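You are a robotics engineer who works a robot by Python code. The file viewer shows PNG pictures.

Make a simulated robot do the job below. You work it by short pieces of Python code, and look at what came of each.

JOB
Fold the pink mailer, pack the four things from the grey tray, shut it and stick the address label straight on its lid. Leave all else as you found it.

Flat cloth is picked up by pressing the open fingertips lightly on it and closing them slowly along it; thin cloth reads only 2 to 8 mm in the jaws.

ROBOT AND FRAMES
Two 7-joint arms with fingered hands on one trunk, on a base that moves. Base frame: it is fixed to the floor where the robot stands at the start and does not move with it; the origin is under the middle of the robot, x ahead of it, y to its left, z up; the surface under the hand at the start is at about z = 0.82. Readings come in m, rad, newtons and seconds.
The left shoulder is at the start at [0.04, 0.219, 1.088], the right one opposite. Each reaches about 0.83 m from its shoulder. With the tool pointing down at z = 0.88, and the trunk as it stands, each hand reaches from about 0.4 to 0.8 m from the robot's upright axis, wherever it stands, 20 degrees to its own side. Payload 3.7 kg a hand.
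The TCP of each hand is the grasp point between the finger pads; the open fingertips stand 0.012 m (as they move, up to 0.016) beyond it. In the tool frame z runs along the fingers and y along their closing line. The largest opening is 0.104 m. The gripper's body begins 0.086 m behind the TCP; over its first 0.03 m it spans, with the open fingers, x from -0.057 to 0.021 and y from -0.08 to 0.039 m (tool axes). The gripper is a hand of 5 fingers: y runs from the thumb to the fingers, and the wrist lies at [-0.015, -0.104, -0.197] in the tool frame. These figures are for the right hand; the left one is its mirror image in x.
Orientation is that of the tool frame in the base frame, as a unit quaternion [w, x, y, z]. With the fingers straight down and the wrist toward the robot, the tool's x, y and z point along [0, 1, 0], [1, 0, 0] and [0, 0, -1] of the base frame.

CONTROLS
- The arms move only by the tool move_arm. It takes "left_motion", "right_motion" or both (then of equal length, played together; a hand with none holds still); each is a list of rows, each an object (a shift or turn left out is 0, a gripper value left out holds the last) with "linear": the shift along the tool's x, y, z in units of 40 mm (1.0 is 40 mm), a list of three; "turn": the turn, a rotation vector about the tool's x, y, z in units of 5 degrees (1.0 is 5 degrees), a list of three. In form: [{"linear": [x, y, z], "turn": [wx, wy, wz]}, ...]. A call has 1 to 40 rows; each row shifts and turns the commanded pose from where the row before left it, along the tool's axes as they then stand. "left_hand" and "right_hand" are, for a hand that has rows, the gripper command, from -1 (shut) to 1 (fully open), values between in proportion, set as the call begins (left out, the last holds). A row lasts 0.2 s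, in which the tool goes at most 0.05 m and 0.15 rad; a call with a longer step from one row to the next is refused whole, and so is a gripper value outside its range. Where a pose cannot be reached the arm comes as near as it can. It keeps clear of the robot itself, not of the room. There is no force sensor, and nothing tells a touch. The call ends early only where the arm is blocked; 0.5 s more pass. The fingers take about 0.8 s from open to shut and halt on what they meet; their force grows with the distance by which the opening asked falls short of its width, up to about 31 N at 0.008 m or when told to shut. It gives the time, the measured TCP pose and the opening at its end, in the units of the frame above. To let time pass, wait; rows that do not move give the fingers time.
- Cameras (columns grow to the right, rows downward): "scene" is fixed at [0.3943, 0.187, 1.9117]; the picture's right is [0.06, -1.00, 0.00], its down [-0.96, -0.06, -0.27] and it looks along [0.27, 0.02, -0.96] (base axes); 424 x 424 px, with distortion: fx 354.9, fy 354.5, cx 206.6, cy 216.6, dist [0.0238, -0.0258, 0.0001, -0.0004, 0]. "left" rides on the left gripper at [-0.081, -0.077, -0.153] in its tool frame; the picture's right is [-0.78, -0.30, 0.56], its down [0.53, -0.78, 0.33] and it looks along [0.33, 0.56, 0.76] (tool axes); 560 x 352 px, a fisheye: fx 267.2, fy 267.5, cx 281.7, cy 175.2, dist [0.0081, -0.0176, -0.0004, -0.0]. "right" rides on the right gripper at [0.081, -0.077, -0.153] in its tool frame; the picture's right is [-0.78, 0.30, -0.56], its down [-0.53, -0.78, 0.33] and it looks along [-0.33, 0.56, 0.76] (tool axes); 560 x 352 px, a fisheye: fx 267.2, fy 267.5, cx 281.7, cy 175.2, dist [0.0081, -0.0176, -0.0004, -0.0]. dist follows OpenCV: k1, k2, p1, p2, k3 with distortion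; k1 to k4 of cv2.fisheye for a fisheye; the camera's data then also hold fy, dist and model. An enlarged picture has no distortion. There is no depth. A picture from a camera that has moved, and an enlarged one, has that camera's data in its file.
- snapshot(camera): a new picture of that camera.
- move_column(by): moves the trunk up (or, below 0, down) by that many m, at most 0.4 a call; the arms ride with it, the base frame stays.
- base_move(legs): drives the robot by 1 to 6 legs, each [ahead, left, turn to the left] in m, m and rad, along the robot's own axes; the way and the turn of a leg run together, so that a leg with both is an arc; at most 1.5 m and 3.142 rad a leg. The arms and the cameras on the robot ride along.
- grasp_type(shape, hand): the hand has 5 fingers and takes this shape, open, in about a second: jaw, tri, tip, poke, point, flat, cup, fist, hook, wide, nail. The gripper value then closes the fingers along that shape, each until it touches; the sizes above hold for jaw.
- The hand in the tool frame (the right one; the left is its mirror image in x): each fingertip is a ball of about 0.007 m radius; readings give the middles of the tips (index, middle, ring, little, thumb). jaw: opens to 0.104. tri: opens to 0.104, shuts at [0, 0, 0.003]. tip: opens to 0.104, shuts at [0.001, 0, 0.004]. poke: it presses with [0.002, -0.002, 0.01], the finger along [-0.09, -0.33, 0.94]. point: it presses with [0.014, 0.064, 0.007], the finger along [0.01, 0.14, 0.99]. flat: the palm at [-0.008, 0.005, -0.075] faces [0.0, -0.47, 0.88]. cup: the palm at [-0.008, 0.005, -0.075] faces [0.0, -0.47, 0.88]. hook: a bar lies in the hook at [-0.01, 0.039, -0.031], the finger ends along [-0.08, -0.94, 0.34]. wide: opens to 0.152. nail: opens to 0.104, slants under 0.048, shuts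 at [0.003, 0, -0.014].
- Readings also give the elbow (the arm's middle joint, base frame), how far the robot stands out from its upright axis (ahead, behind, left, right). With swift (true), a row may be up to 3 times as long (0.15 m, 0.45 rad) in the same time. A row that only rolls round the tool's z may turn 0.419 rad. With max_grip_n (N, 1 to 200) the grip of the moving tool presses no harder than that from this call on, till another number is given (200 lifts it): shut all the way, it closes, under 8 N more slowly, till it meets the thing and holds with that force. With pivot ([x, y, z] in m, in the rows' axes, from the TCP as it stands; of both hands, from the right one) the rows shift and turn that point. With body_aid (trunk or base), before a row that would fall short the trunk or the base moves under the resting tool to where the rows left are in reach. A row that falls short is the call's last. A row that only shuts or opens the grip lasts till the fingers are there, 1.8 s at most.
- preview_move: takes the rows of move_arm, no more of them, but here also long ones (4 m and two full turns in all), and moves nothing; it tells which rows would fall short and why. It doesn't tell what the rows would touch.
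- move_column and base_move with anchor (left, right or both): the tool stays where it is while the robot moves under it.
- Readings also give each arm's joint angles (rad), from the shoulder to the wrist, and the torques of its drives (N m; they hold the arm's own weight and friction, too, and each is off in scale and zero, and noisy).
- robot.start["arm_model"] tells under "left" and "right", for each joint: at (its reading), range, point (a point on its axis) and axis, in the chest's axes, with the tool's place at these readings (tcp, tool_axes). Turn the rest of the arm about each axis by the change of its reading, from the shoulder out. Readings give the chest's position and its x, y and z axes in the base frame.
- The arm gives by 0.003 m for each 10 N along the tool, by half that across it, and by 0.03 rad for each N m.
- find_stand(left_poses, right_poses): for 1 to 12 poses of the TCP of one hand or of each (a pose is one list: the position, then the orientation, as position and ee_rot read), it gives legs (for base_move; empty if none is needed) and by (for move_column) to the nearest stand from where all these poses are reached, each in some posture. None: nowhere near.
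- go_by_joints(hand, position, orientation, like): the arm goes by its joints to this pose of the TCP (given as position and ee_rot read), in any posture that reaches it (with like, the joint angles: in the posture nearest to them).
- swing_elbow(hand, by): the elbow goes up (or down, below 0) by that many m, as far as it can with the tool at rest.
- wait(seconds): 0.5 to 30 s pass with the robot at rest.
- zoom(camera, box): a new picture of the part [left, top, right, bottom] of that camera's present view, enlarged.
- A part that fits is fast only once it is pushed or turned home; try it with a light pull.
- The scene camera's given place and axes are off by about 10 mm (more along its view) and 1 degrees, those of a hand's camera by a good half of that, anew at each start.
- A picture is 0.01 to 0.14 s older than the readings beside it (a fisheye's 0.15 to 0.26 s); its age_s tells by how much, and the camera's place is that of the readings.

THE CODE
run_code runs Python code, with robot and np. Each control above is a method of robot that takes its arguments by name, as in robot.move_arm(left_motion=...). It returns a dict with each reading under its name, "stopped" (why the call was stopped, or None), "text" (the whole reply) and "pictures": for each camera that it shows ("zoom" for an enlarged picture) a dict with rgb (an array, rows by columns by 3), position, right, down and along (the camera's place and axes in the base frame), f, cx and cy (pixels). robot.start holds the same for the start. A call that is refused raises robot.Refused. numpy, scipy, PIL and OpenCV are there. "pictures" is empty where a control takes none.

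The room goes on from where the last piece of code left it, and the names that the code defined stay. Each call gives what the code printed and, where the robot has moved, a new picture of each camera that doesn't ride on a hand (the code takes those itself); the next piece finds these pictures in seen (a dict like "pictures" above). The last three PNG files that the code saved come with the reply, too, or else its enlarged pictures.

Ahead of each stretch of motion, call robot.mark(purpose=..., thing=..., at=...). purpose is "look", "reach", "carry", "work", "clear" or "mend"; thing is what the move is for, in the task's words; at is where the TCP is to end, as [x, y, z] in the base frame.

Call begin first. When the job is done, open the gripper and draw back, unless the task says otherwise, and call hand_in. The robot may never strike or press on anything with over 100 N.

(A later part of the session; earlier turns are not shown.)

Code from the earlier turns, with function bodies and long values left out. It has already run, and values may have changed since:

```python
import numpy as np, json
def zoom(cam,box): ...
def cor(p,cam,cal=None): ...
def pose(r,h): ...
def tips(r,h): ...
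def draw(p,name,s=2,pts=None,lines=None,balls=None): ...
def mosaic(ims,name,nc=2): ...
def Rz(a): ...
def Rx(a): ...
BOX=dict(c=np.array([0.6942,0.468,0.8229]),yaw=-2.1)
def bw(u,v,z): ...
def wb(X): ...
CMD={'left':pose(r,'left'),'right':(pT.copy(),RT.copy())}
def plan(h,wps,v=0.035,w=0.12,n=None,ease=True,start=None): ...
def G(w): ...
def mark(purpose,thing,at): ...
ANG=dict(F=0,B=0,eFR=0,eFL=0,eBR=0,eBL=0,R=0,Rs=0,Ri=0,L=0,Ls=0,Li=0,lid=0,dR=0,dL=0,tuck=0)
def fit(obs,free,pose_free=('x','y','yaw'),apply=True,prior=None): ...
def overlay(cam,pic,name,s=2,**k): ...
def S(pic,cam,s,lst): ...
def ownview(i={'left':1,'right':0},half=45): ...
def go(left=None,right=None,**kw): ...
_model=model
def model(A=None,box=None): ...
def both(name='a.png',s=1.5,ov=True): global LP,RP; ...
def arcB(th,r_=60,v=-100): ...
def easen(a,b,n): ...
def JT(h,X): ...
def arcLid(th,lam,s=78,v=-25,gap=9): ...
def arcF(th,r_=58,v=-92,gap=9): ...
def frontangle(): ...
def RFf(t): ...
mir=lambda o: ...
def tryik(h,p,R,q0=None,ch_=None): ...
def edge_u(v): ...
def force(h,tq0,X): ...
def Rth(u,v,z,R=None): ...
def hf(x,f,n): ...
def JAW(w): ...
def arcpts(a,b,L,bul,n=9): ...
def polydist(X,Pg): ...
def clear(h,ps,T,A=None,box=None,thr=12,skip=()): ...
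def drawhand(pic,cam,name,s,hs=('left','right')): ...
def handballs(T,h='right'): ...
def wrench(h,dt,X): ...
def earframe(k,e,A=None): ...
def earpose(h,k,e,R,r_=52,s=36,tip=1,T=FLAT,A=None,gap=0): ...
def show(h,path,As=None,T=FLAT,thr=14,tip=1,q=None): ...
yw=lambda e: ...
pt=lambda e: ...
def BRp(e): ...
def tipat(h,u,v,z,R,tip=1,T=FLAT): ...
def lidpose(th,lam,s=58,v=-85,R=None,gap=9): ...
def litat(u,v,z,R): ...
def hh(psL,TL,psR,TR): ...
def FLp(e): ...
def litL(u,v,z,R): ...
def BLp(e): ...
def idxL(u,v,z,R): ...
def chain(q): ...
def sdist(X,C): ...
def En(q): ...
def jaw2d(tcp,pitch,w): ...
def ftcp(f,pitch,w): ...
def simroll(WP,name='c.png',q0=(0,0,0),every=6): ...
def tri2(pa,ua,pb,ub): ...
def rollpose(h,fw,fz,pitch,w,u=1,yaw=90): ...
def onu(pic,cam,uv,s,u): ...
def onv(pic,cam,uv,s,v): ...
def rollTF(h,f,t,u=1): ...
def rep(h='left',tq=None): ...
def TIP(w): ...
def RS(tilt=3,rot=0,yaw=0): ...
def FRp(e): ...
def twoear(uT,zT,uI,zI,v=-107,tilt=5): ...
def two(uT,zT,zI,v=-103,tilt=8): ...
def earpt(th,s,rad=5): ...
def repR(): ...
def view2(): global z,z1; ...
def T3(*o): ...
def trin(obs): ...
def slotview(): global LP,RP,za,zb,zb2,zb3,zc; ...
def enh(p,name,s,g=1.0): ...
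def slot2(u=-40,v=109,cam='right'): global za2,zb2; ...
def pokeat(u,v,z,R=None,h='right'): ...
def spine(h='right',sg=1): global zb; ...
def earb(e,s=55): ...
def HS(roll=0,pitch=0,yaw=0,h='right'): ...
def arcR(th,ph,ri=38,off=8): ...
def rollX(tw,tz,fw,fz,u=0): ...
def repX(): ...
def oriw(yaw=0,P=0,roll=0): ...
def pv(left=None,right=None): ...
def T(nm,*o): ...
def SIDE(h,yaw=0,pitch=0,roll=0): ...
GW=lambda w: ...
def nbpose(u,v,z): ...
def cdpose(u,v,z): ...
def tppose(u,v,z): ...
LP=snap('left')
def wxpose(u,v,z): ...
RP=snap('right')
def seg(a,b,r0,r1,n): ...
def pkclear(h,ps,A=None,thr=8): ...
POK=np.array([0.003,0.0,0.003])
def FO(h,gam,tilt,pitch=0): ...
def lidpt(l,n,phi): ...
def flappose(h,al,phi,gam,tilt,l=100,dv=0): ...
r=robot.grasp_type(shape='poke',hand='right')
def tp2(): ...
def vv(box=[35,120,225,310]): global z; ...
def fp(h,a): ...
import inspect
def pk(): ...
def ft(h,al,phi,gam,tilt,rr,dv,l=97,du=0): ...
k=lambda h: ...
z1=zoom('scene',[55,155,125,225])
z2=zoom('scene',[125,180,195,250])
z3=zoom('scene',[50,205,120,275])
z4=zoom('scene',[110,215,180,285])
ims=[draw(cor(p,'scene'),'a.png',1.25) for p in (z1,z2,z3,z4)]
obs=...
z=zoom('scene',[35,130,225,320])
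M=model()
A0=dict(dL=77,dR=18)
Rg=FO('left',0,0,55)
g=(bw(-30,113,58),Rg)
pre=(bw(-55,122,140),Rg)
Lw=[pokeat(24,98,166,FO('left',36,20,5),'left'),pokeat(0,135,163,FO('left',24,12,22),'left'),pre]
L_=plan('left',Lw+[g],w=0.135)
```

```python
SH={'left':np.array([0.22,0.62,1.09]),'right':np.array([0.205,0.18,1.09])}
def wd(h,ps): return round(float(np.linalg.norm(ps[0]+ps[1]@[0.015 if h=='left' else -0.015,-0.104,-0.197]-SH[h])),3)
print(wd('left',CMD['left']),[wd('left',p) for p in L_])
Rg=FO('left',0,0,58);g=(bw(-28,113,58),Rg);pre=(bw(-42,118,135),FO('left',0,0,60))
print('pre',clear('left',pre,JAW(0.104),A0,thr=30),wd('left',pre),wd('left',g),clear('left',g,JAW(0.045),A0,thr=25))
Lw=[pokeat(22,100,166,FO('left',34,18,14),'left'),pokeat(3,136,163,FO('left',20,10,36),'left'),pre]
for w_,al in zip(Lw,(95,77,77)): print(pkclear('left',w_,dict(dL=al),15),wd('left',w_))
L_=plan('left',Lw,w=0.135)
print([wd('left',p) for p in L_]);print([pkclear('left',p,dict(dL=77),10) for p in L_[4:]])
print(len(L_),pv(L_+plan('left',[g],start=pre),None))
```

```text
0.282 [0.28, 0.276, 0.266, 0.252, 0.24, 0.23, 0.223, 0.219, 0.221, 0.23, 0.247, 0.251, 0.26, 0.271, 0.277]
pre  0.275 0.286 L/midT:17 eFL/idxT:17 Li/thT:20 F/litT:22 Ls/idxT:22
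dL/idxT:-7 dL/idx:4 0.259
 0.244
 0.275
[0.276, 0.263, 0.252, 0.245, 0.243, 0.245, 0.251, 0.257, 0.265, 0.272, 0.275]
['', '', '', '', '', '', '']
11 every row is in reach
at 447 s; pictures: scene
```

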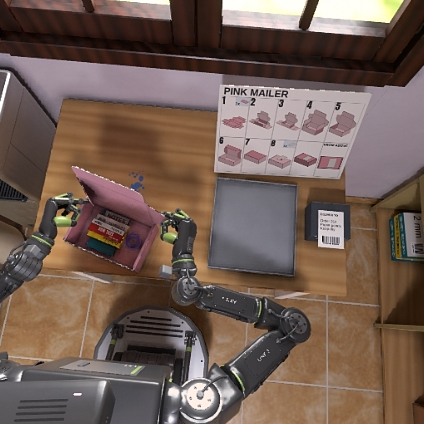

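```python
pc,Rc=CMD['right']
Rw=[(pc+Rz(BOX['yaw'])@np.array([-0.002,-0.040,0]),Rc),pokeat(80,-200,152,FO('right',32,20),'right')]
R_=plan('right',Rw,n=len(L_))
print([pkclear('right',p,dict(dR=15),10) for p in R_],[wd('right',p) for p in R_]);print(pv(L_,R_))
mark('mend','pink mailer: let go of the flaps to set the turned box back',pre[0])
go(L_,R_)
ANG.update(dL=77,dR=18,lid=-3)
vv([35,130,225,320])
```

```text
['dR/th:-5', '', '', '', '', '', '', '', '', '', ''] [0.259, 0.249, 0.242, 0.236, 0.234, 0.236, 0.241, 0.249, 0.26, 0.271, 0.276]
every row is in reach
t 450.3
left box [-42.  119.6 132.9] err mm [ 0.   1.6 -2.1] deg [-0.2 -0.2  0.1] w 0.0 q [ 1.68  0.83 -1.56  2.34  0.98 -2.02  2.8 ] tq [12.14, -0.45, 3.77, -0.22, -0.59, -0.33, -0.12]
right box [  76.8 -201.7  150.6] err mm [-0.6  0.8  0.9] deg [ 0.2 -0.1  0.1] w 0.0001 q [ 0.61  0.48 -1.16  2.34 -0.89 -1.84  2.34] tq [8.96, 1.71, 3.44, 3.4, -1.13, 0.39, 0.06]
at 450 s; pictures: scene, a.png, b.png
```

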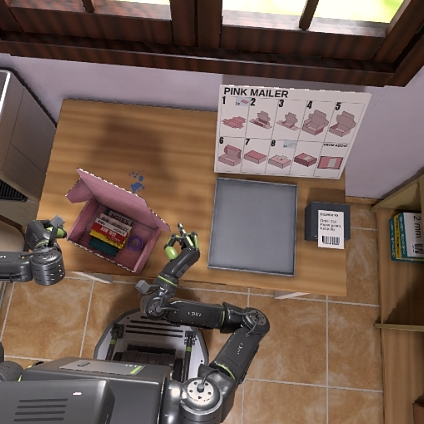

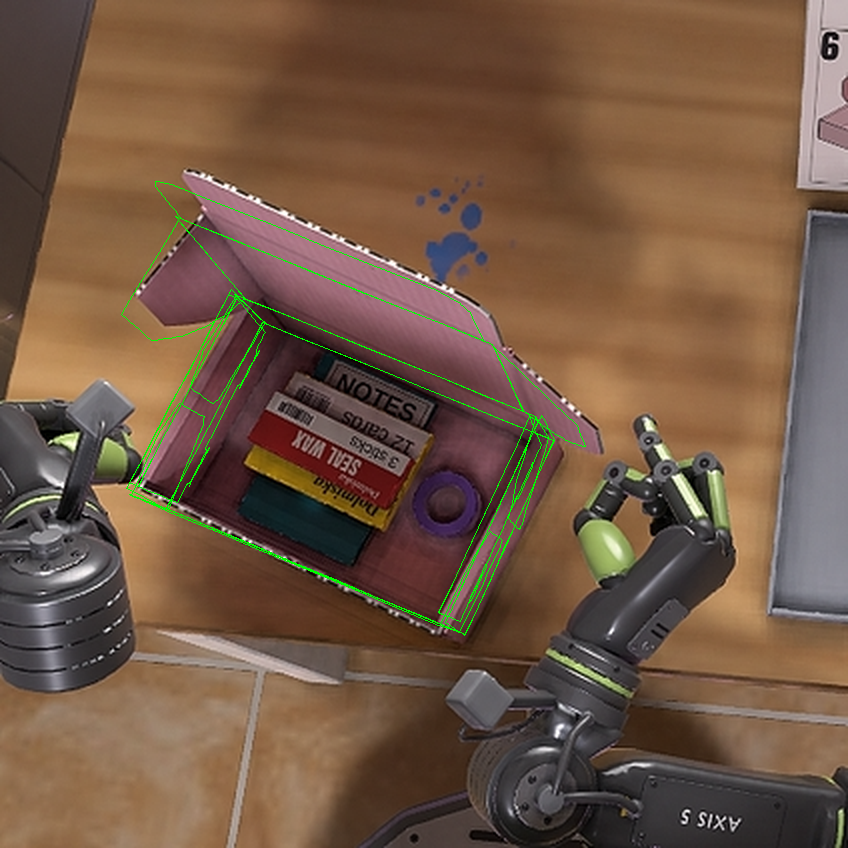

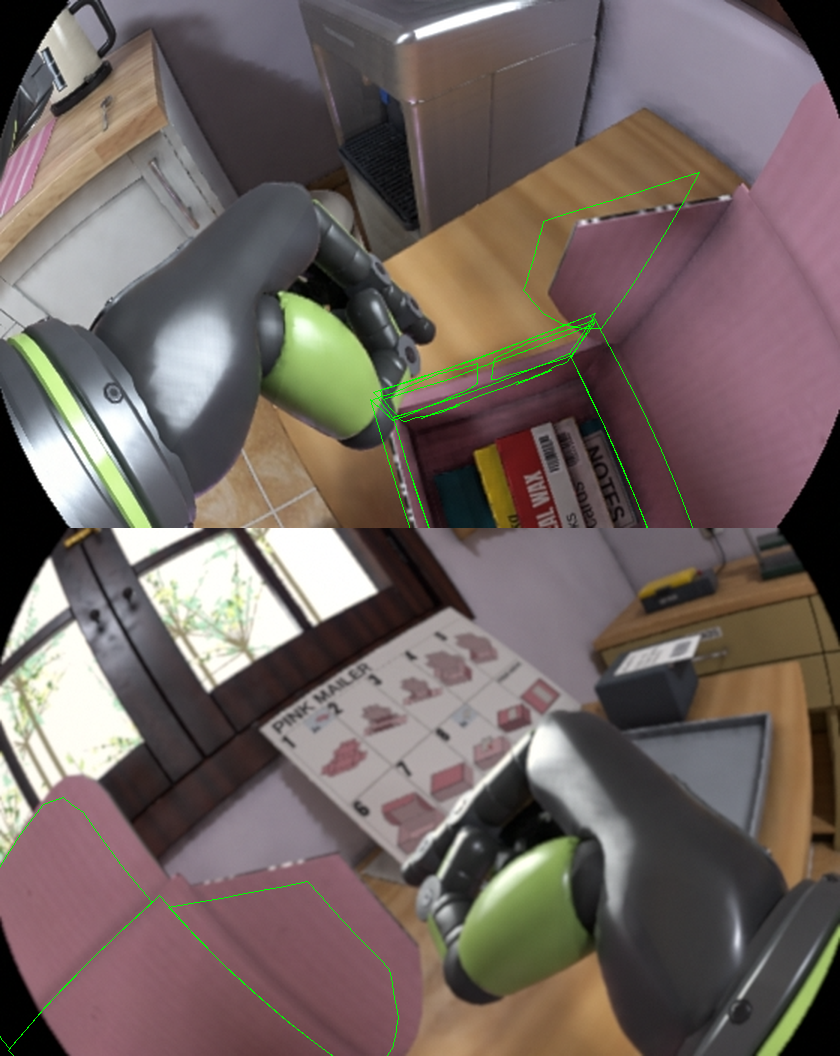

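```python
z1=zoom('scene',[55,160,125,230]);z2=zoom('scene',[120,185,190,255]);z3=zoom('scene',[50,205,120,275]);z4=zoom('scene',[110,215,180,285])
ims=[draw(cor(p,'scene'),'a.png',1.25) for p in (z1,z2,z3,z4)]
mosaic(ims,'a.png',2)
both('b.png',1.5,False)
print([j['range'] for j in robot.start['arm_model']['left']['joints']] if 'joints' in robot.start['arm_model']['left'] else robot.start['arm_model']['left'].keys())
```

```text
dict_keys(['at', 'range', 'point', 'axis', 'slides', 'tcp', 'tool_axes'])
at 450 s; pictures: a.png, b.png
```

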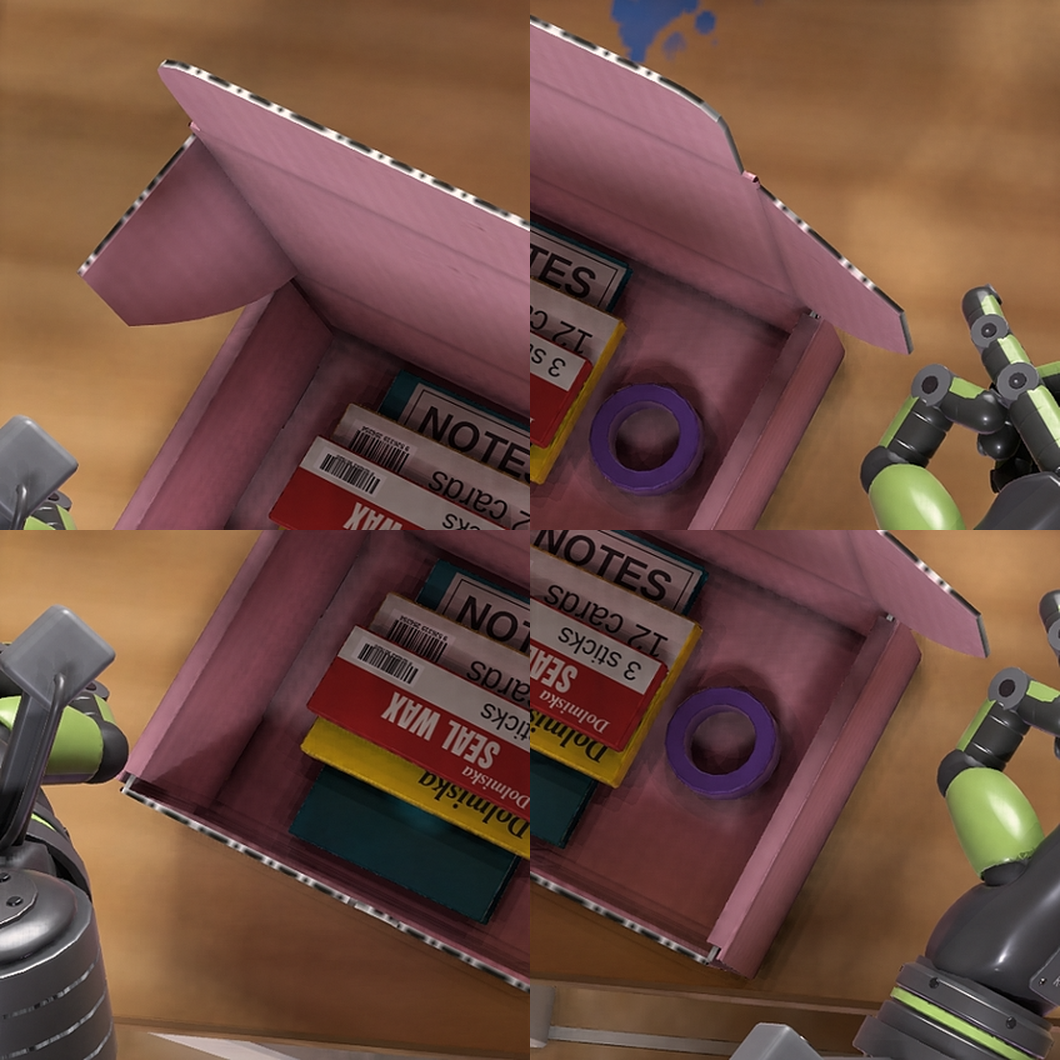

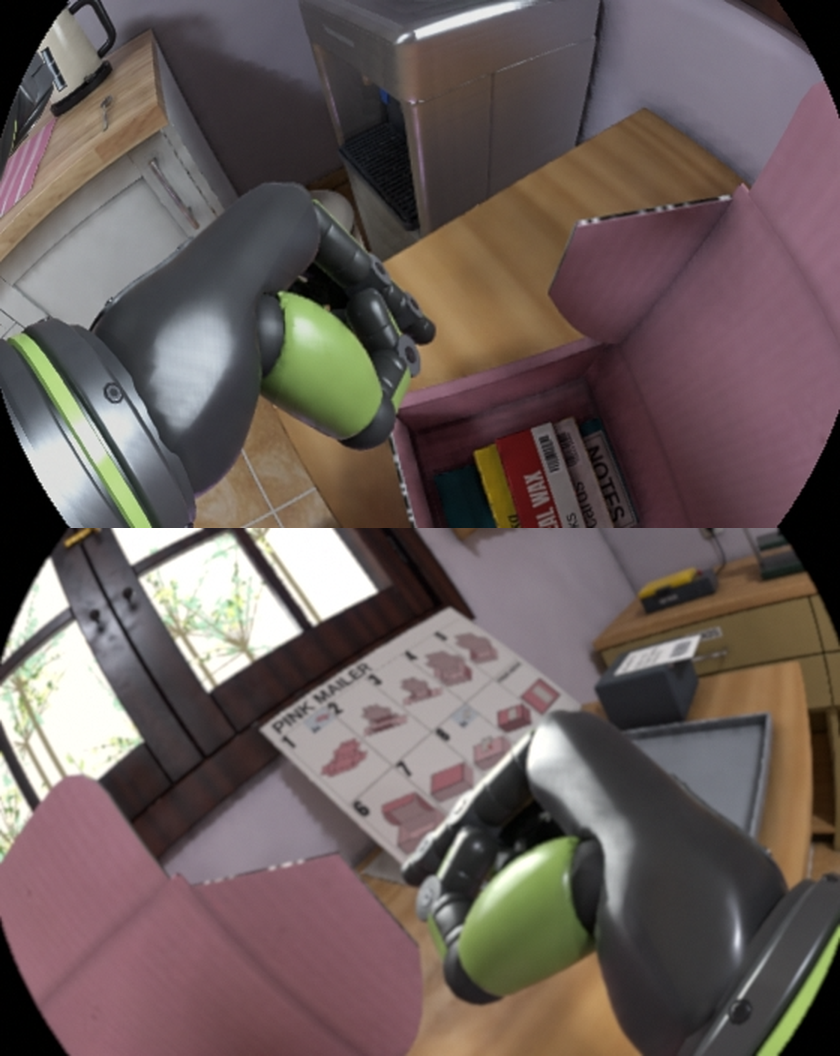

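```python
obs=S(z1,'scene',1.25,[((191,124),'lid',2),((81,272),'dL',5),((129,325),'dL',4)])+S(z2,'scene',1.25,[((756-530,177),'lid',1),((903-530,312),'dR',5),((911-530,353),'dR',4)])+S(z3,'scene',1.25,[((124,791-530),'F',2)])+S(z4,'scene',1.25,[((712-530,960-530),'F',1)])
obs+=S(LP,'left',1.5,[((741,184),'lid',2),((578,222),'dL',5),((550,292),'dL',4)])+S(RP,'right',1.5,[((181,874-528),'lid',1),((338,854-528),'dR',5)])
fit(obs,['lid','dL','dR'])
print(np.round(robot.start['arm_model']['left']['range'],2).tolist(),np.round(robot.start['arm_model']['right']['range'],2).tolist())
both('b.png',1.5,True)
print([np.round(bw(u,v,0),3) for u,v in((-75,-117),(-75,117),(75,117),(75,-117))])
```

```text
{'lid': -5.1, 'dL': 72.5, 'dR': 13.2} {'c': array([0.6202, 0.4672, 0.8233]), 'yaw': np.float64(-21.839525742363698)} rms 1.36
[[-1.15, 2.97], [-0.4, 2.57], [-2.57, 2.57], [0.03, 2.51], [-2.86, 2.86], [-2.01, 2.01], [-3.0, 3.0]] [[-1.15, 2.97], [-0.4, 2.57], [-2.57, 2.57], [0.03, 2.51], [-2.86, 2.86], [-2.01, 2.01], [-3.0, 3.0]]
[array([0.507, 0.386, 0.823]), array([0.594, 0.604, 0.823]), array([0.733, 0.548, 0.823]), array([0.646, 0.331, 0.823])]
at 450 s; pictures: b.png
```

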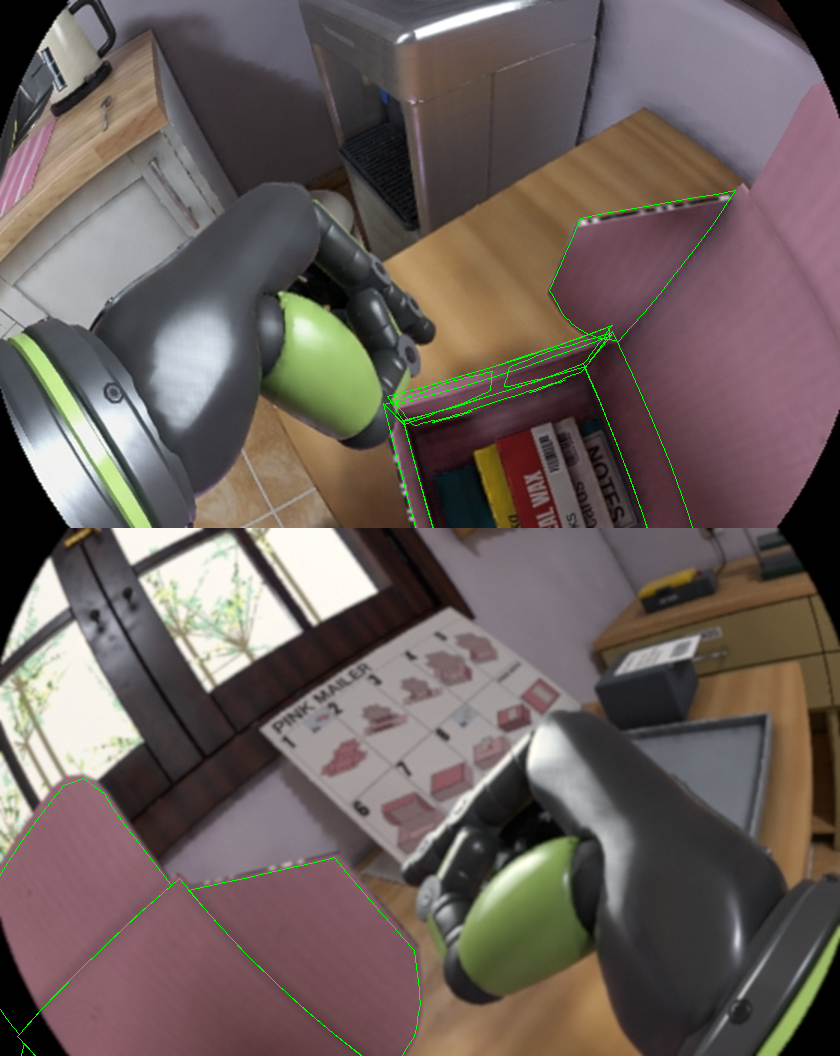

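```python
B0=dict(c=BOX['c'].copy(),yaw=float(BOX['yaw']));B1=dict(c=np.array([0.685,0.420,0.8233]),yaw=-1.0)
def inbox(B,f):
    old=dict(BOX);BOX.update(c=B['c'],yaw=B['yaw']);o=f();BOX.update(old);return o
for pit,tl,gm in ((58,0,0),(50,0,0),(45,0,0),(50,10,0),(45,12,0),(38,10,0)):
    f=lambda:(bw(-28,113,58),FO('left',gm,tl,pit))
    g0=f();g1=inbox(B1,f)
    P1=plan('left',[g0]);P2=plan('left',[g1],start=g0,v=0.02,w=0.06)
    print(pit,tl,gm,clear('left',g0,JAW(0.045),thr=14),'|',pv(P1+P2,None)[:150])
```

```text
58 0 0  | left hand would fall short: row 7, 8, 9, 10 (row 7: joint 6, 7 at its end (1 is at the shoulder); short by 0.003 m and 0.017 rad; another posture of t
50 0 0  | left hand would fall short: row 6, 7, 8, 9, 10, 11 (row 6: joint 6, 7 at its end (1 is at the shoulder); short by 0.003 m and 0.017 rad; another postu
45 0 0  | left hand would fall short: row 6, 7, 8, 9, 10, 11 (row 6: joint 6, 7 at its end (1 is at the shoulder); short by 0.005 m and 0.035 rad; another postu
50 10 0  | left hand would fall short: row 5, 6, 7, 8, 9, 10, 11 (row 5: joint 6, 7 at its end (1 is at the shoulder); short by 0.009 m and 0.052 rad; another po
45 12 0  | left hand would fall short: row 4, 5, 6, 7, 8, 9, 10, 11 (row 4: joint 6, 7 at its end (1 is at the shoulder); short by 0.008 m and 0.035 rad; another
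38 10 0 F/th:11 | left hand would fall short: row 6, 7, 8, 9, 10, 11, 12, 13 (row 6: joint 6, 7 at its end (1 is at the shoulder); short by 0.003 m and 0.017 rad; anoth
at 450 s; pictures: scene
```

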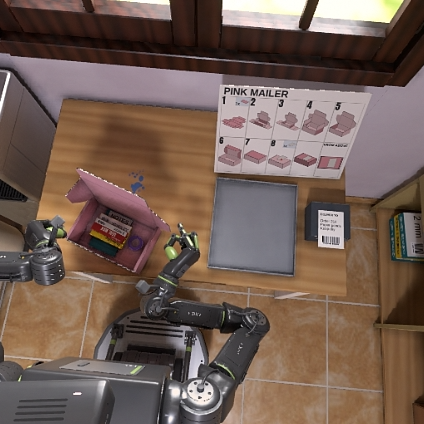

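```python
for pit in (58,70,80,90):
  for tl,gm in ((0,0),(-12,0),(12,0),(0,8)):
    f=lambda:(bw(-34,113,58),FO('left',gm,tl,pit))
    g0=f();g1=inbox(B1,f)
    P1=plan('left',[g0]);P2=plan('left',[g1],start=g0,v=0.02,w=0.06)
    print(pit,tl,gm,len(P1),len(P2),clear('left',g0,JAW(0.045),thr=10),'|',pv(P1+P2,None)[:140])
```

```text
58 0 0 3 8  | left hand would fall short: row 7, 8, 9, 10, 11 (row 7: joint 6, 7 at its end (1 is at the shoulder); short by 0.005 m and 0.035 rad; anothe
58 -12 0 3 8  | left hand would fall short: row 9, 10, 11 (row 9: joint 6, 7 at its end (1 is at the shoulder); short by 0.007 m and 0.052 rad; another post
58 12 0 3 8  | left hand would fall short: row 5, 6, 7, 8, 9, 10, 11 (row 5: joint 6, 7 at its end (1 is at the shoulder); short by 0.008 m and 0.052 rad; 
58 0 8 3 8  | left hand would fall short: row 10 (row 10: joint 6, 7 at its end (1 is at the shoulder); short by 0.009 m and 0.052 rad; another posture of
70 0 0 3 8  | left hand would fall short: row 10 (row 10: joint 6, 7 at its end (1 is at the shoulder); short by 0.008 m and 0.052 rad; another posture of
70 -12 0 3 8  | every row is in reach
70 12 0 3 8  | left hand would fall short: row 8, 9, 10 (row 8: joint 6, 7 at its end (1 is at the shoulder); short by 0.008 m and 0.052 rad; another postu
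70 0 8 3 8  | every row is in reach
80 0 0 4 8  | every row is in reach
80 -12 0 5 8  | every row is in reach
80 12 0 5 8  | every row is in reach
80 0 8 5 8  | every row is in reach
90 0 0 6 8  | every row is in reach
90 -12 0 6 8  | every row is in reach
90 12 0 6 8  | every row is in reach
90 0 8 6 8  | every row is in reach
at 450 s; pictures: scene
```

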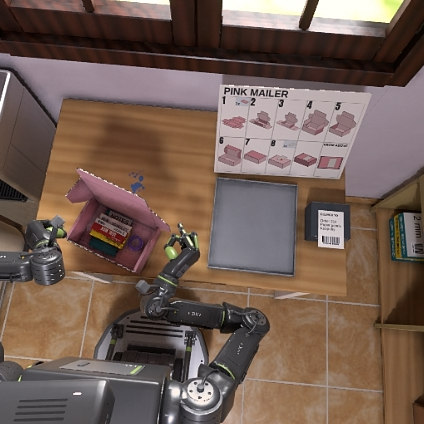

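```python
fL=lambda z_=58:(bw(-27,113,z_),FO('left',2,0,78))
g0=fL();g1=inbox(B1,fL)
print('now open:',clear('left',CMD['left'],JAW(0.104),thr=20))
P1=plan('left',[(bw(-33,114,100),FO('left',2,0,73)),g0],n=7);P2=plan('left',[g1],start=g0,v=0.02,w=0.06)
for p in P1: print(np.round(wb(p[0])),clear('left',p,JAW(0.05),thr=16),'|',clear('left',p,JAW(0.09),thr=8))
t=pv(P1+P2,None);print(t)
if t.startswith('every'):
    mark('reach','left wall of the pink mailer',g0[0])
    r=robot.grasp_type(shape='jaw',hand='left')
    go(P1,None,lg=G(0.04))
    both('b.png',1.5,True)
    print(np.round([wb(x) for x in np.array(tips(r,'left'))]).tolist())
```

```text
now open: 
[-47. 122. 133.]  | 
[-42. 119. 126.]  | 
[-38. 116. 115.]  | 
[-34. 114. 103.]  | 
[-31. 113.  88.]  | 
[-28. 113.  69.]  | 
[-27. 113.  58.]  | 
every row is in reach
t 453.3
left box [-29.3 114.8  57.8] err mm [-2.3  1.8 -0.2] deg [-0.1 -0.2 -0.2] w 0.0395 q [ 1.76  0.67 -1.84  2.09  1.12 -1.83  2.64] tq [15.35, -0.44, 4.28, -0.43, -0.43, -0.46, -0.09]
right box [  84.1 -188.9  148.4] err mm [-1.9  0.8 -1.3] deg [ 0.2 -0.1  0.1] w 0.0001 q [ 0.61  0.48 -1.16  2.35 -0.89 -1.84  2.34] tq [9.28, 1.13, 3.63, 2.93, -0.97, 0.56, 0.16]
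[[-22.0, 142.0, 55.0], [-38.0, 141.0, 52.0], [-55.0, 144.0, 51.0], [-72.0, 146.0, 60.0], [-30.0, 89.0, 54.0]]
at 453 s; pictures: scene, b.png
```

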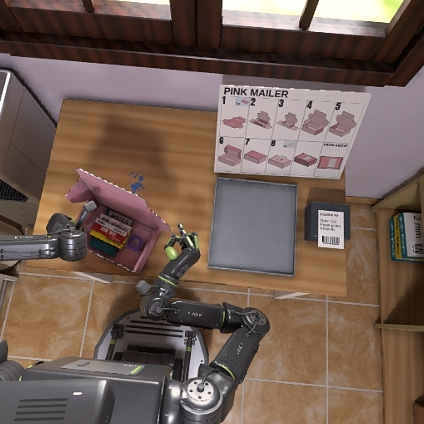

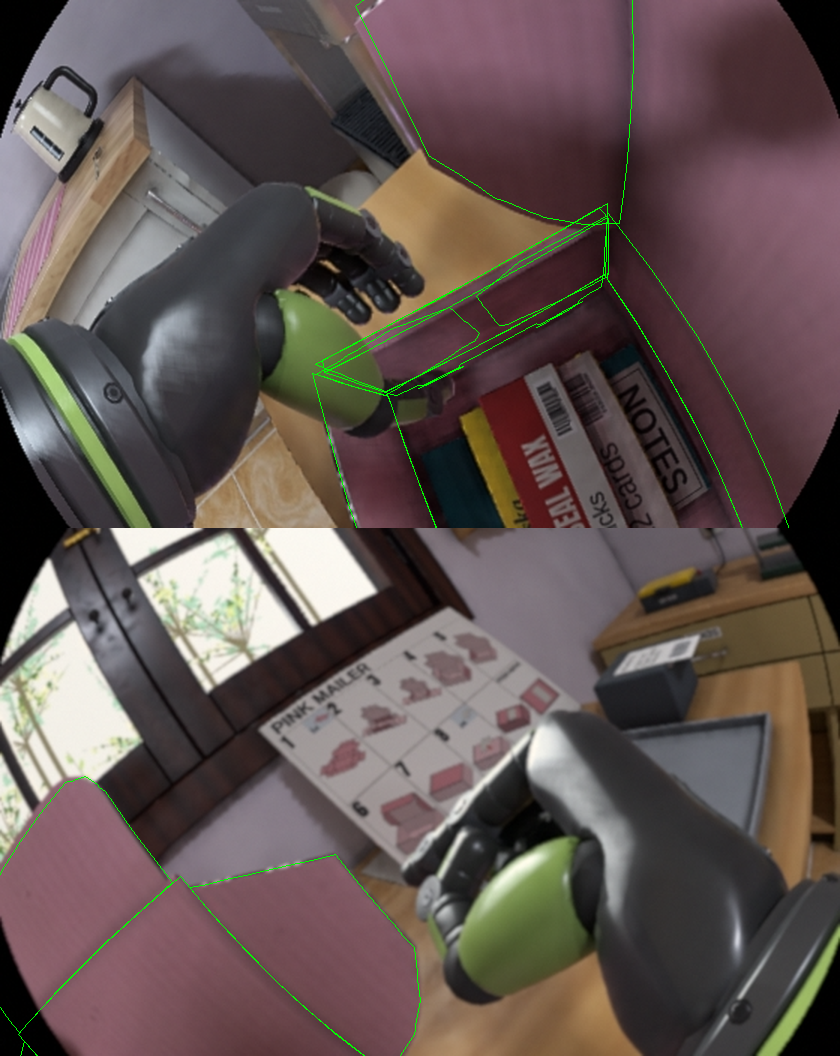

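```python
mark('mend','pink mailer: hold by its left wall',g0[0])
go([CMD['left']],None,lg=-1,max_grip_n=22)
print(np.round([wb(x) for x in np.array(tips(r,'left'))]).tolist())
vv([35,130,225,320])
```

```text
t 455.6
left box [-28.9 114.7  58. ] err mm [-1.9  1.7 -0. ] deg [ 0.  -0.3 -0.4] w 0.0033 q [ 1.76  0.67 -1.84  2.09  1.12 -1.83  2.64] tq [15.16, -0.18, 4.26, -0.27, -0.56, -0.42, -0.01]
right box [  84.4 -188.9  148.2] err mm [-1.5  0.8 -1.5] deg [ 0.2 -0.1  0.1] w 0.0001 q [ 0.61  0.48 -1.16  2.34 -0.89 -1.84  2.34] tq [9.25, 1.34, 3.53, 3.14, -1.03, 0.49, 0.11]
[[-23.0, 122.0, 55.0], [-40.0, 123.0, 54.0], [-55.0, 122.0, 52.0], [-73.0, 120.0, 61.0], [-29.0, 104.0, 55.0]]
at 456 s; pictures: scene, a.png, b.png
```

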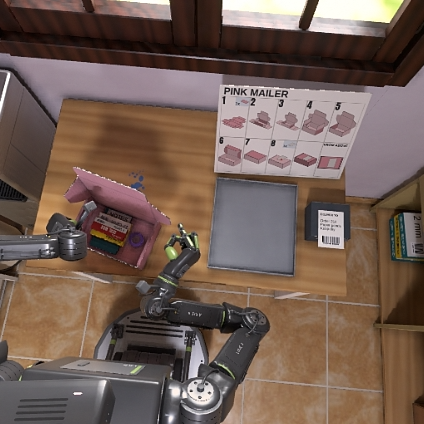

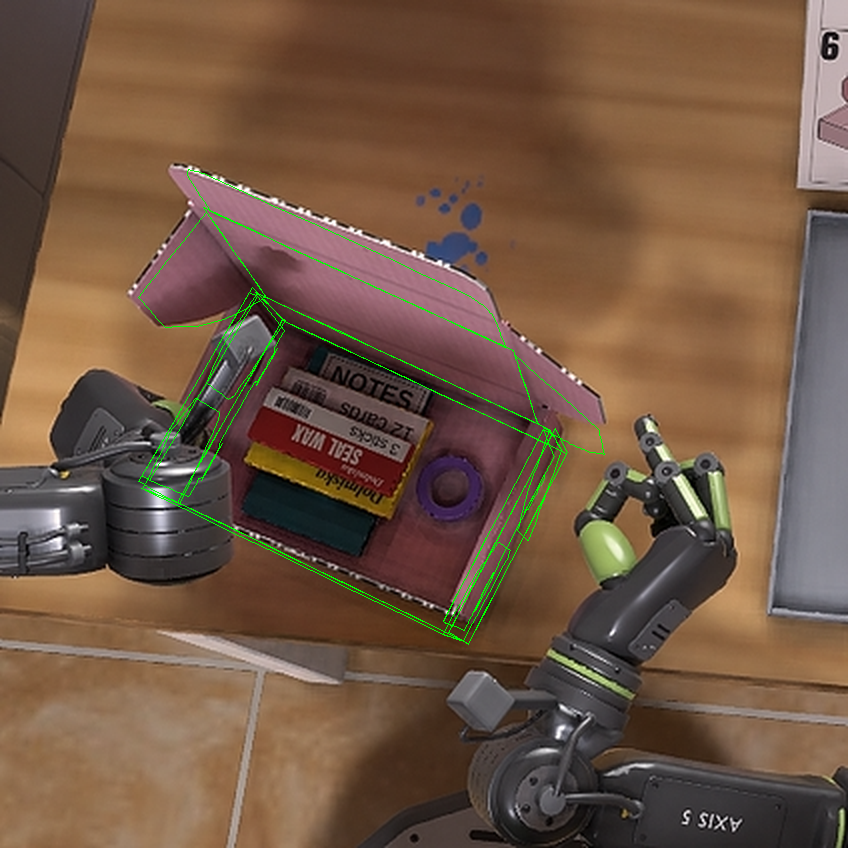

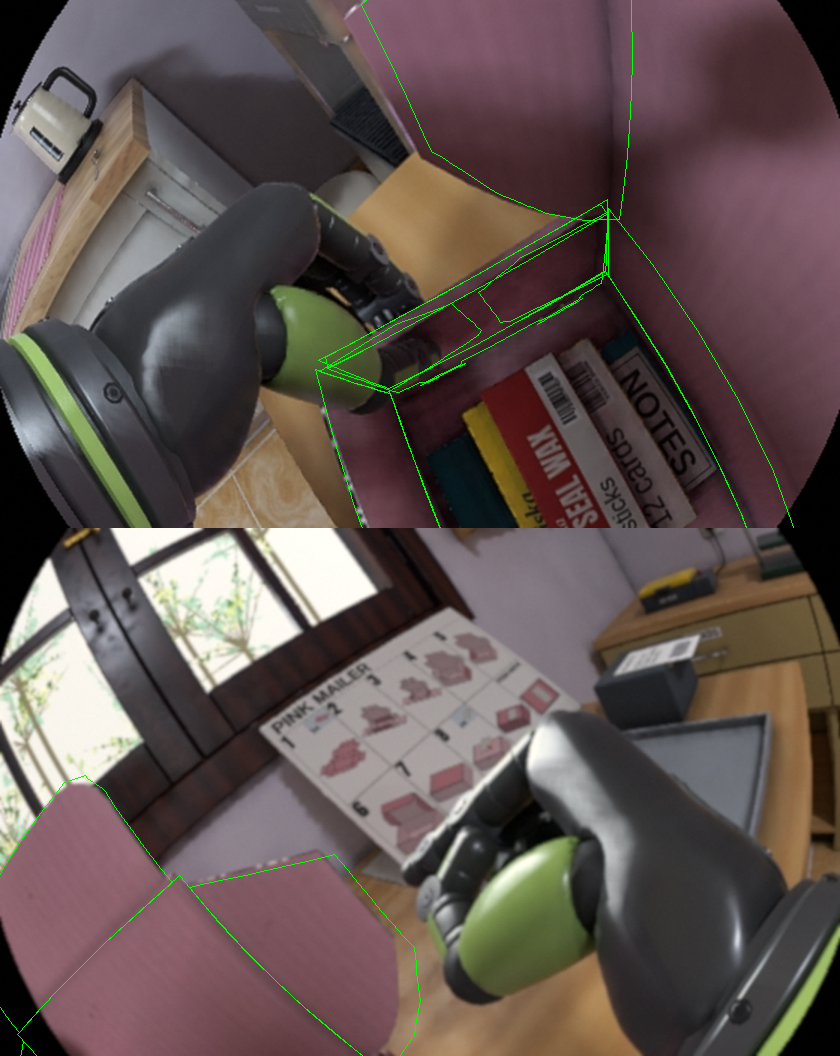

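```python
z1=zoom('scene',[55,155,125,225]);z2=zoom('scene',[115,180,185,250]);z3=zoom('scene',[70,205,140,275]);z4=zoom('scene',[110,215,180,285])
ims=[draw(cor(p,'scene'),'a.png',1.25) for p in (z1,z2,z3,z4)]
mosaic(ims,'a.png',2)
both('b.png',1.5,False)
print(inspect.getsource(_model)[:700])
```

```text
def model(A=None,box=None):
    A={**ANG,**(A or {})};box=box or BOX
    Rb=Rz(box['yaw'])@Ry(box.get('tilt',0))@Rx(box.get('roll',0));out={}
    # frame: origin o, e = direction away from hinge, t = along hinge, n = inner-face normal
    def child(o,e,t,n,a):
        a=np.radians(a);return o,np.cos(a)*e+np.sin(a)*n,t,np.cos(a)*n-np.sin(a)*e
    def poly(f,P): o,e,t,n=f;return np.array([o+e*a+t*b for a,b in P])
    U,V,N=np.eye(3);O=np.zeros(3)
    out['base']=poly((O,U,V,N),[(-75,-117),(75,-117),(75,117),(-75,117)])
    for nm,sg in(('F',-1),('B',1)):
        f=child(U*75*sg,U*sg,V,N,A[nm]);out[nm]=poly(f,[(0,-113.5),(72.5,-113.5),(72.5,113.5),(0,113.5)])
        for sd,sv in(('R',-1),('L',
at 456 s; pictures: a.png, b.png
```

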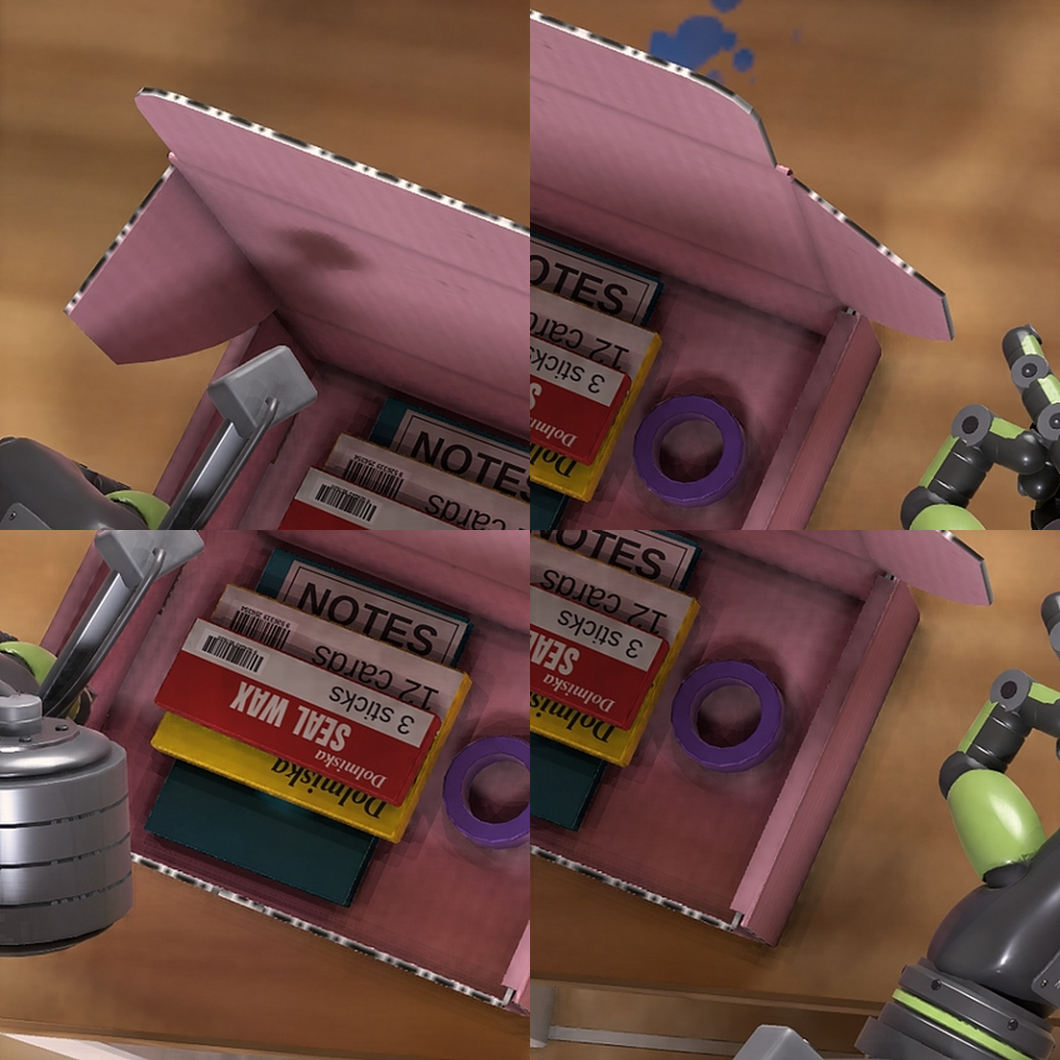

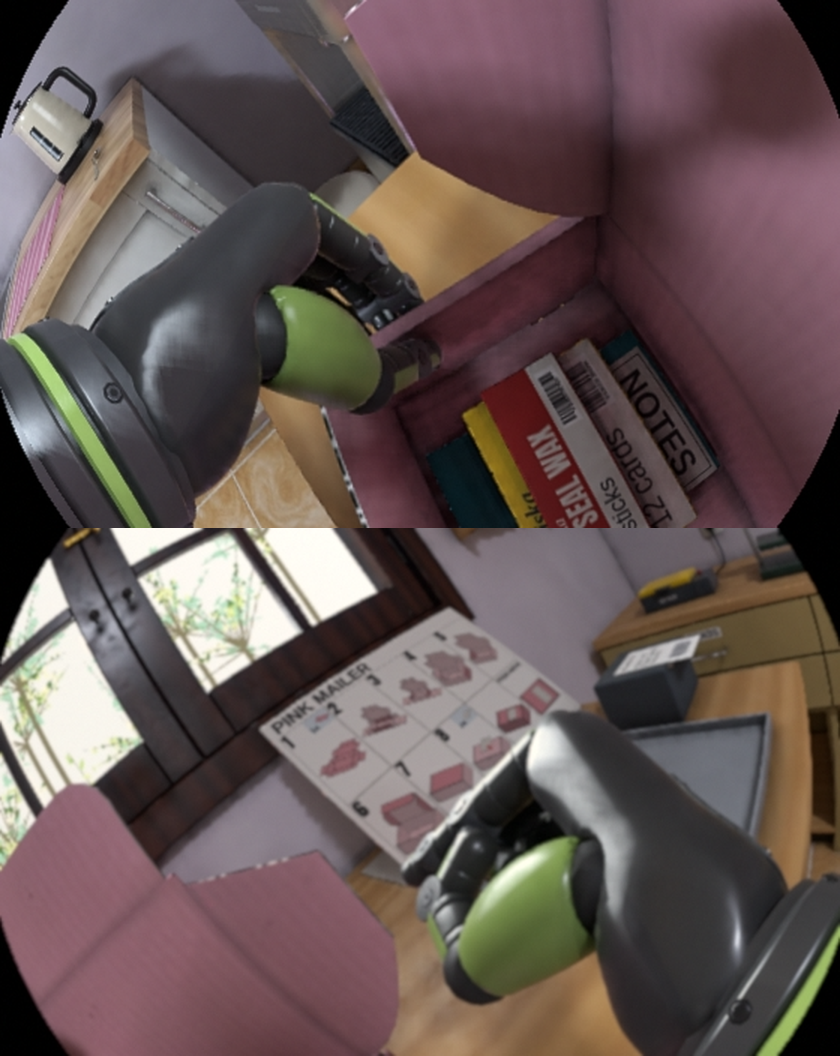

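```python
obs=S(z1,'scene',1.25,[((170,155),'lid',2),((66,313),'dL',5),((114,364),'dL',4)])+S(z2,'scene',1.25,[((790-530,170),'lid',1),((944-530,295),'dR',5),((952-530,339),'dR',4)])+S(z3,'scene',1.25,[((135,855-530),'F',(1,2))])+S(z4,'scene',1.25,[((736-530,927-530),'F',1)])
obs+=S(LP,'left',1.5,[((347,17),'dL',5),((419,153),'dL',4)])+S(RP,'right',1.5,[((174,875-528),'lid',1),((318,851-528),'dR',5)])
fit(obs,[],('x','y','yaw'),apply=False)
fit(obs,[],('x','y','z','yaw','roll'),apply=False)
fit(obs,['lid'],('x','y','z','yaw','roll','tilt'),apply=False)
```

```text
{} {'c': array([0.6274, 0.4679, 0.8233]), 'yaw': np.float64(-17.67143756736498)} rms 1.22
{} {'c': array([0.6274, 0.4675, 0.8228]), 'yaw': np.float64(-17.717638030457252), 'roll': np.float64(-0.22174687347580732)} rms 1.16
{'lid': -3.1} {'c': array([0.6255, 0.468 , 0.8253]), 'yaw': np.float64(-17.71022001145483), 'roll': np.float64(-0.21542756595148893), 'tilt': np.float64(1.766329235191563)} rms 1.1
at 456 s; pictures: none, as the robot has not moved
```

```python
fit(obs,[],('x','y','yaw'))
B0=dict(c=BOX['c'].copy(),yaw=float(BOX['yaw']))
def relpose(ps): return wb(ps[0]),Rz(BOX['yaw']).T@ps[1]
def abspose(rp): return bw(*rp[0]),Rz(BOX['yaw'])@rp[1]
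rl=relpose(CMD['left']);rr0=relpose(CMD['right']);rr1=relpose(pokeat(80,-192,150,FO('right',30,20),'right'))
print(rl[0],rr0[0],rr1[0])
Bs=[dict(c=B0['c']+(B1['c']-B0['c'])*t,yaw=B0['yaw']+(B1['yaw']-B0['yaw'])*t) for t in (0.33,0.67,1)]
WL=[inbox(B,lambda:abspose(rl)) for B in Bs];WR=[inbox(B,lambda:abspose(rr1)) for B in Bs]
L_=plan('left',WL,n=9);R_=plan('right',WR,n=9)
print(pv(L_,R_))
mark('mend','pink mailer: slide back from the table edge',WL[-1][0])
go(L_,R_)
BOX.update(c=B1['c'].copy(),yaw=B1['yaw'])
vv([45,115,235,305])
```

```text
{} {'c': array([0.6274, 0.4679, 0.8233]), 'yaw': np.float64(-17.67143756736498)} rms 1.22
[-25.3859 111.7995  58.    ] [  65.2515 -198.3097  149.7247] [  77.4019 -194.4356  147.694 ]
every row is in reach
t 458.4
left box [12.7 72.6 57.8] err mm [-0.3  0.9 -0.2] deg [-0.2  0.1  0. ] w 0.0028 q [ 1.85  0.37 -1.96  1.78  1.4  -1.8   2.89] tq [17.16, 0.74, 3.55, -0.58, -0.28, -0.77, -0.04]
right box [ 197.8 -191.9  148. ] err mm [-1.5  0.3  0.3] deg [0.2 0.1 0.2] w 0.0001 q [ 0.7   0.71 -0.94  2.04 -0.51 -1.14  2.55] tq [11.72, 3.0, 5.14, 2.85, -1.17, 0.18, 0.06]
at 458 s; pictures: scene, a.png, b.png
```

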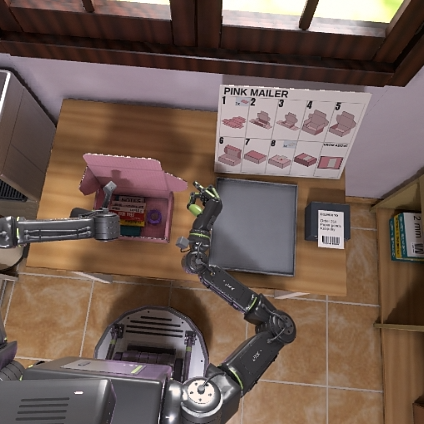

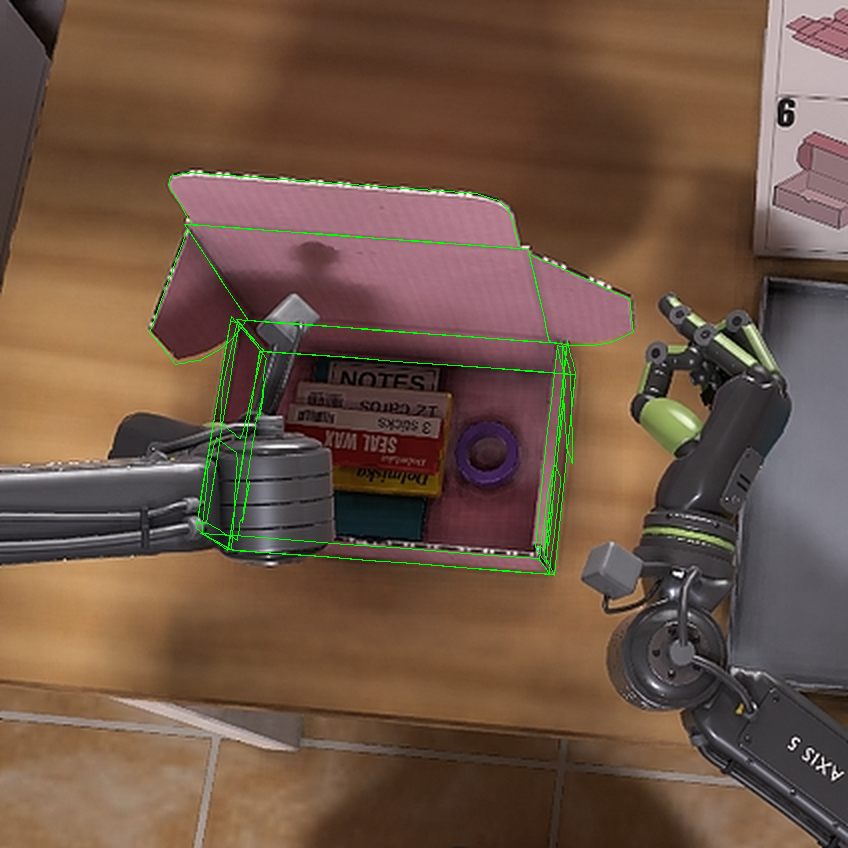

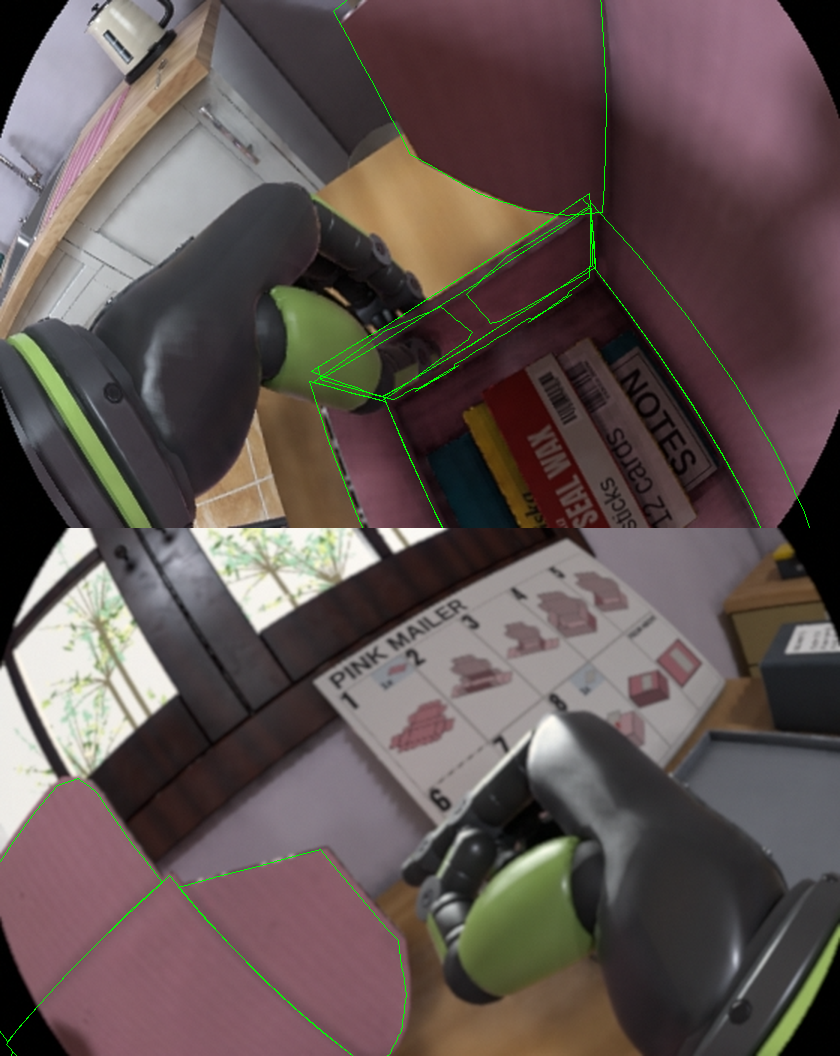

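```python
def fe(h,al,phi,gam,tilt,dv,l=78):
    a=np.radians(al);b=np.radians(gam+19);sg=1 if h=='left' else -1
    n=63.5*np.sin(a)-13.5*np.cos(b)-8*np.sin(b);v=105+63.5*np.cos(a)-13.5*np.sin(b)+8*np.cos(b)
    u,z_=lidpt(l,n,phi);return pokeat(u,sg*(v+dv),z_,FO(h,gam,tilt),h)
SP=[(13,-3.5,30,0),(28,-1,30,-2),(45,1,31,-3),(70,1,34,-3),(95,0,34,-3),(117,-3,30,-3),(137,-6,26,-3)]
WR=[fe('right',a,ph,g_,20,dv) if a<41 else ft('right',a,ph,g_,20,49,dv,l=78) for a,ph,g_,dv in SP]
for s_,p in zip(SP,WR): print(s_,np.round(wb(p[0]+p[1]@POK)),pkclear('right',p,dict(dR=s_[0],lid=s_[1]-1.3),14),wd('right',p))
R_=plan('right',WR,n=20)
pl,Rl=CMD['left'];L_=plan('left',[(pl-[0,0,0.003],Rl)],n=3)
print(pv(L_,R_))
```

```text
(13, -3.5, 30, 0) [  79. -162.  150.] dR/idx:-1 dR/idxT:6 dR/th:10 dR/mid:12 0.361
(28, -1, 30, -2) [  60. -154.  151.] dR/idx:-2 dR/idxT:2 dR/th:9 dR/mid:10 0.345
(45, 1, 31, -3) [  42. -142.  150.] dR/idxT:-3 dR/idx:-2 dR/th:8 dR/mid:9 0.332
(70, 1, 34, -3) [  28. -125.  150.] dR/idxT:-3 dR/idx:3 dR/th:7 0.321
(95, 0, 34, -3) [  24. -105.  150.] dR/idxT:-3 dR/idx:8 dR/th:8 0.323
(117, -3, 30, -3) [ 31. -86. 153.] dR/idxT:-3 dR/idx:10 dR/th:13 0.342
(137, -6, 26, -3) [ 43. -71. 154.] dR/idxT:-3 dR/idx:11 0.367
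every row is in reach
at 458 s; pictures: scene
```

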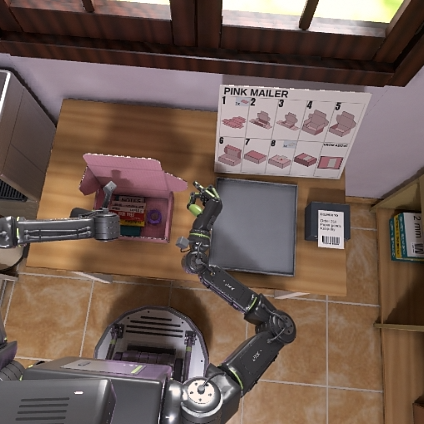

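```python
R_=plan('right',WR[:4],n=12)
mark('work','fold the right dust flap of the pink mailer',R_[-1][0])
go(L_,R_)
ANG.update(dR=70,lid=-0.3)
vv([45,115,235,305]);pk()
```

```text
t 461.3
left box [-24.5 115.1  57.8] err mm [0.9 3.3 2.8] deg [-0.1 -0.1  0.1] w 0.0025 q [ 1.85  0.37 -1.96  1.78  1.4  -1.8   2.9 ] tq [13.62, -0.01, 3.08, -0.56, -0.03, -0.02, -0.12]
right box [  24.3 -127.4  147.7] err mm [-1.5  0.5  0.2] deg [ 0.2 -0.3  0.1] w 0.0001 q [ 0.67  0.6  -1.02  2.17 -0.57 -1.29  2.46] tq [10.54, 1.29, 4.08, 4.09, -0.97, 0.87, 0.12]
left cmd [-21.8 111.4  52.7] meas [-21.  114.7  55.5] tip [-19.4 122.6  54.3]
right cmd [  28.4 -125.3  149.7] meas [  26.8 -124.8  150. ] tip [  29.6 -127.3  150.5]
at 461 s; pictures: scene, a.png, b.png
```

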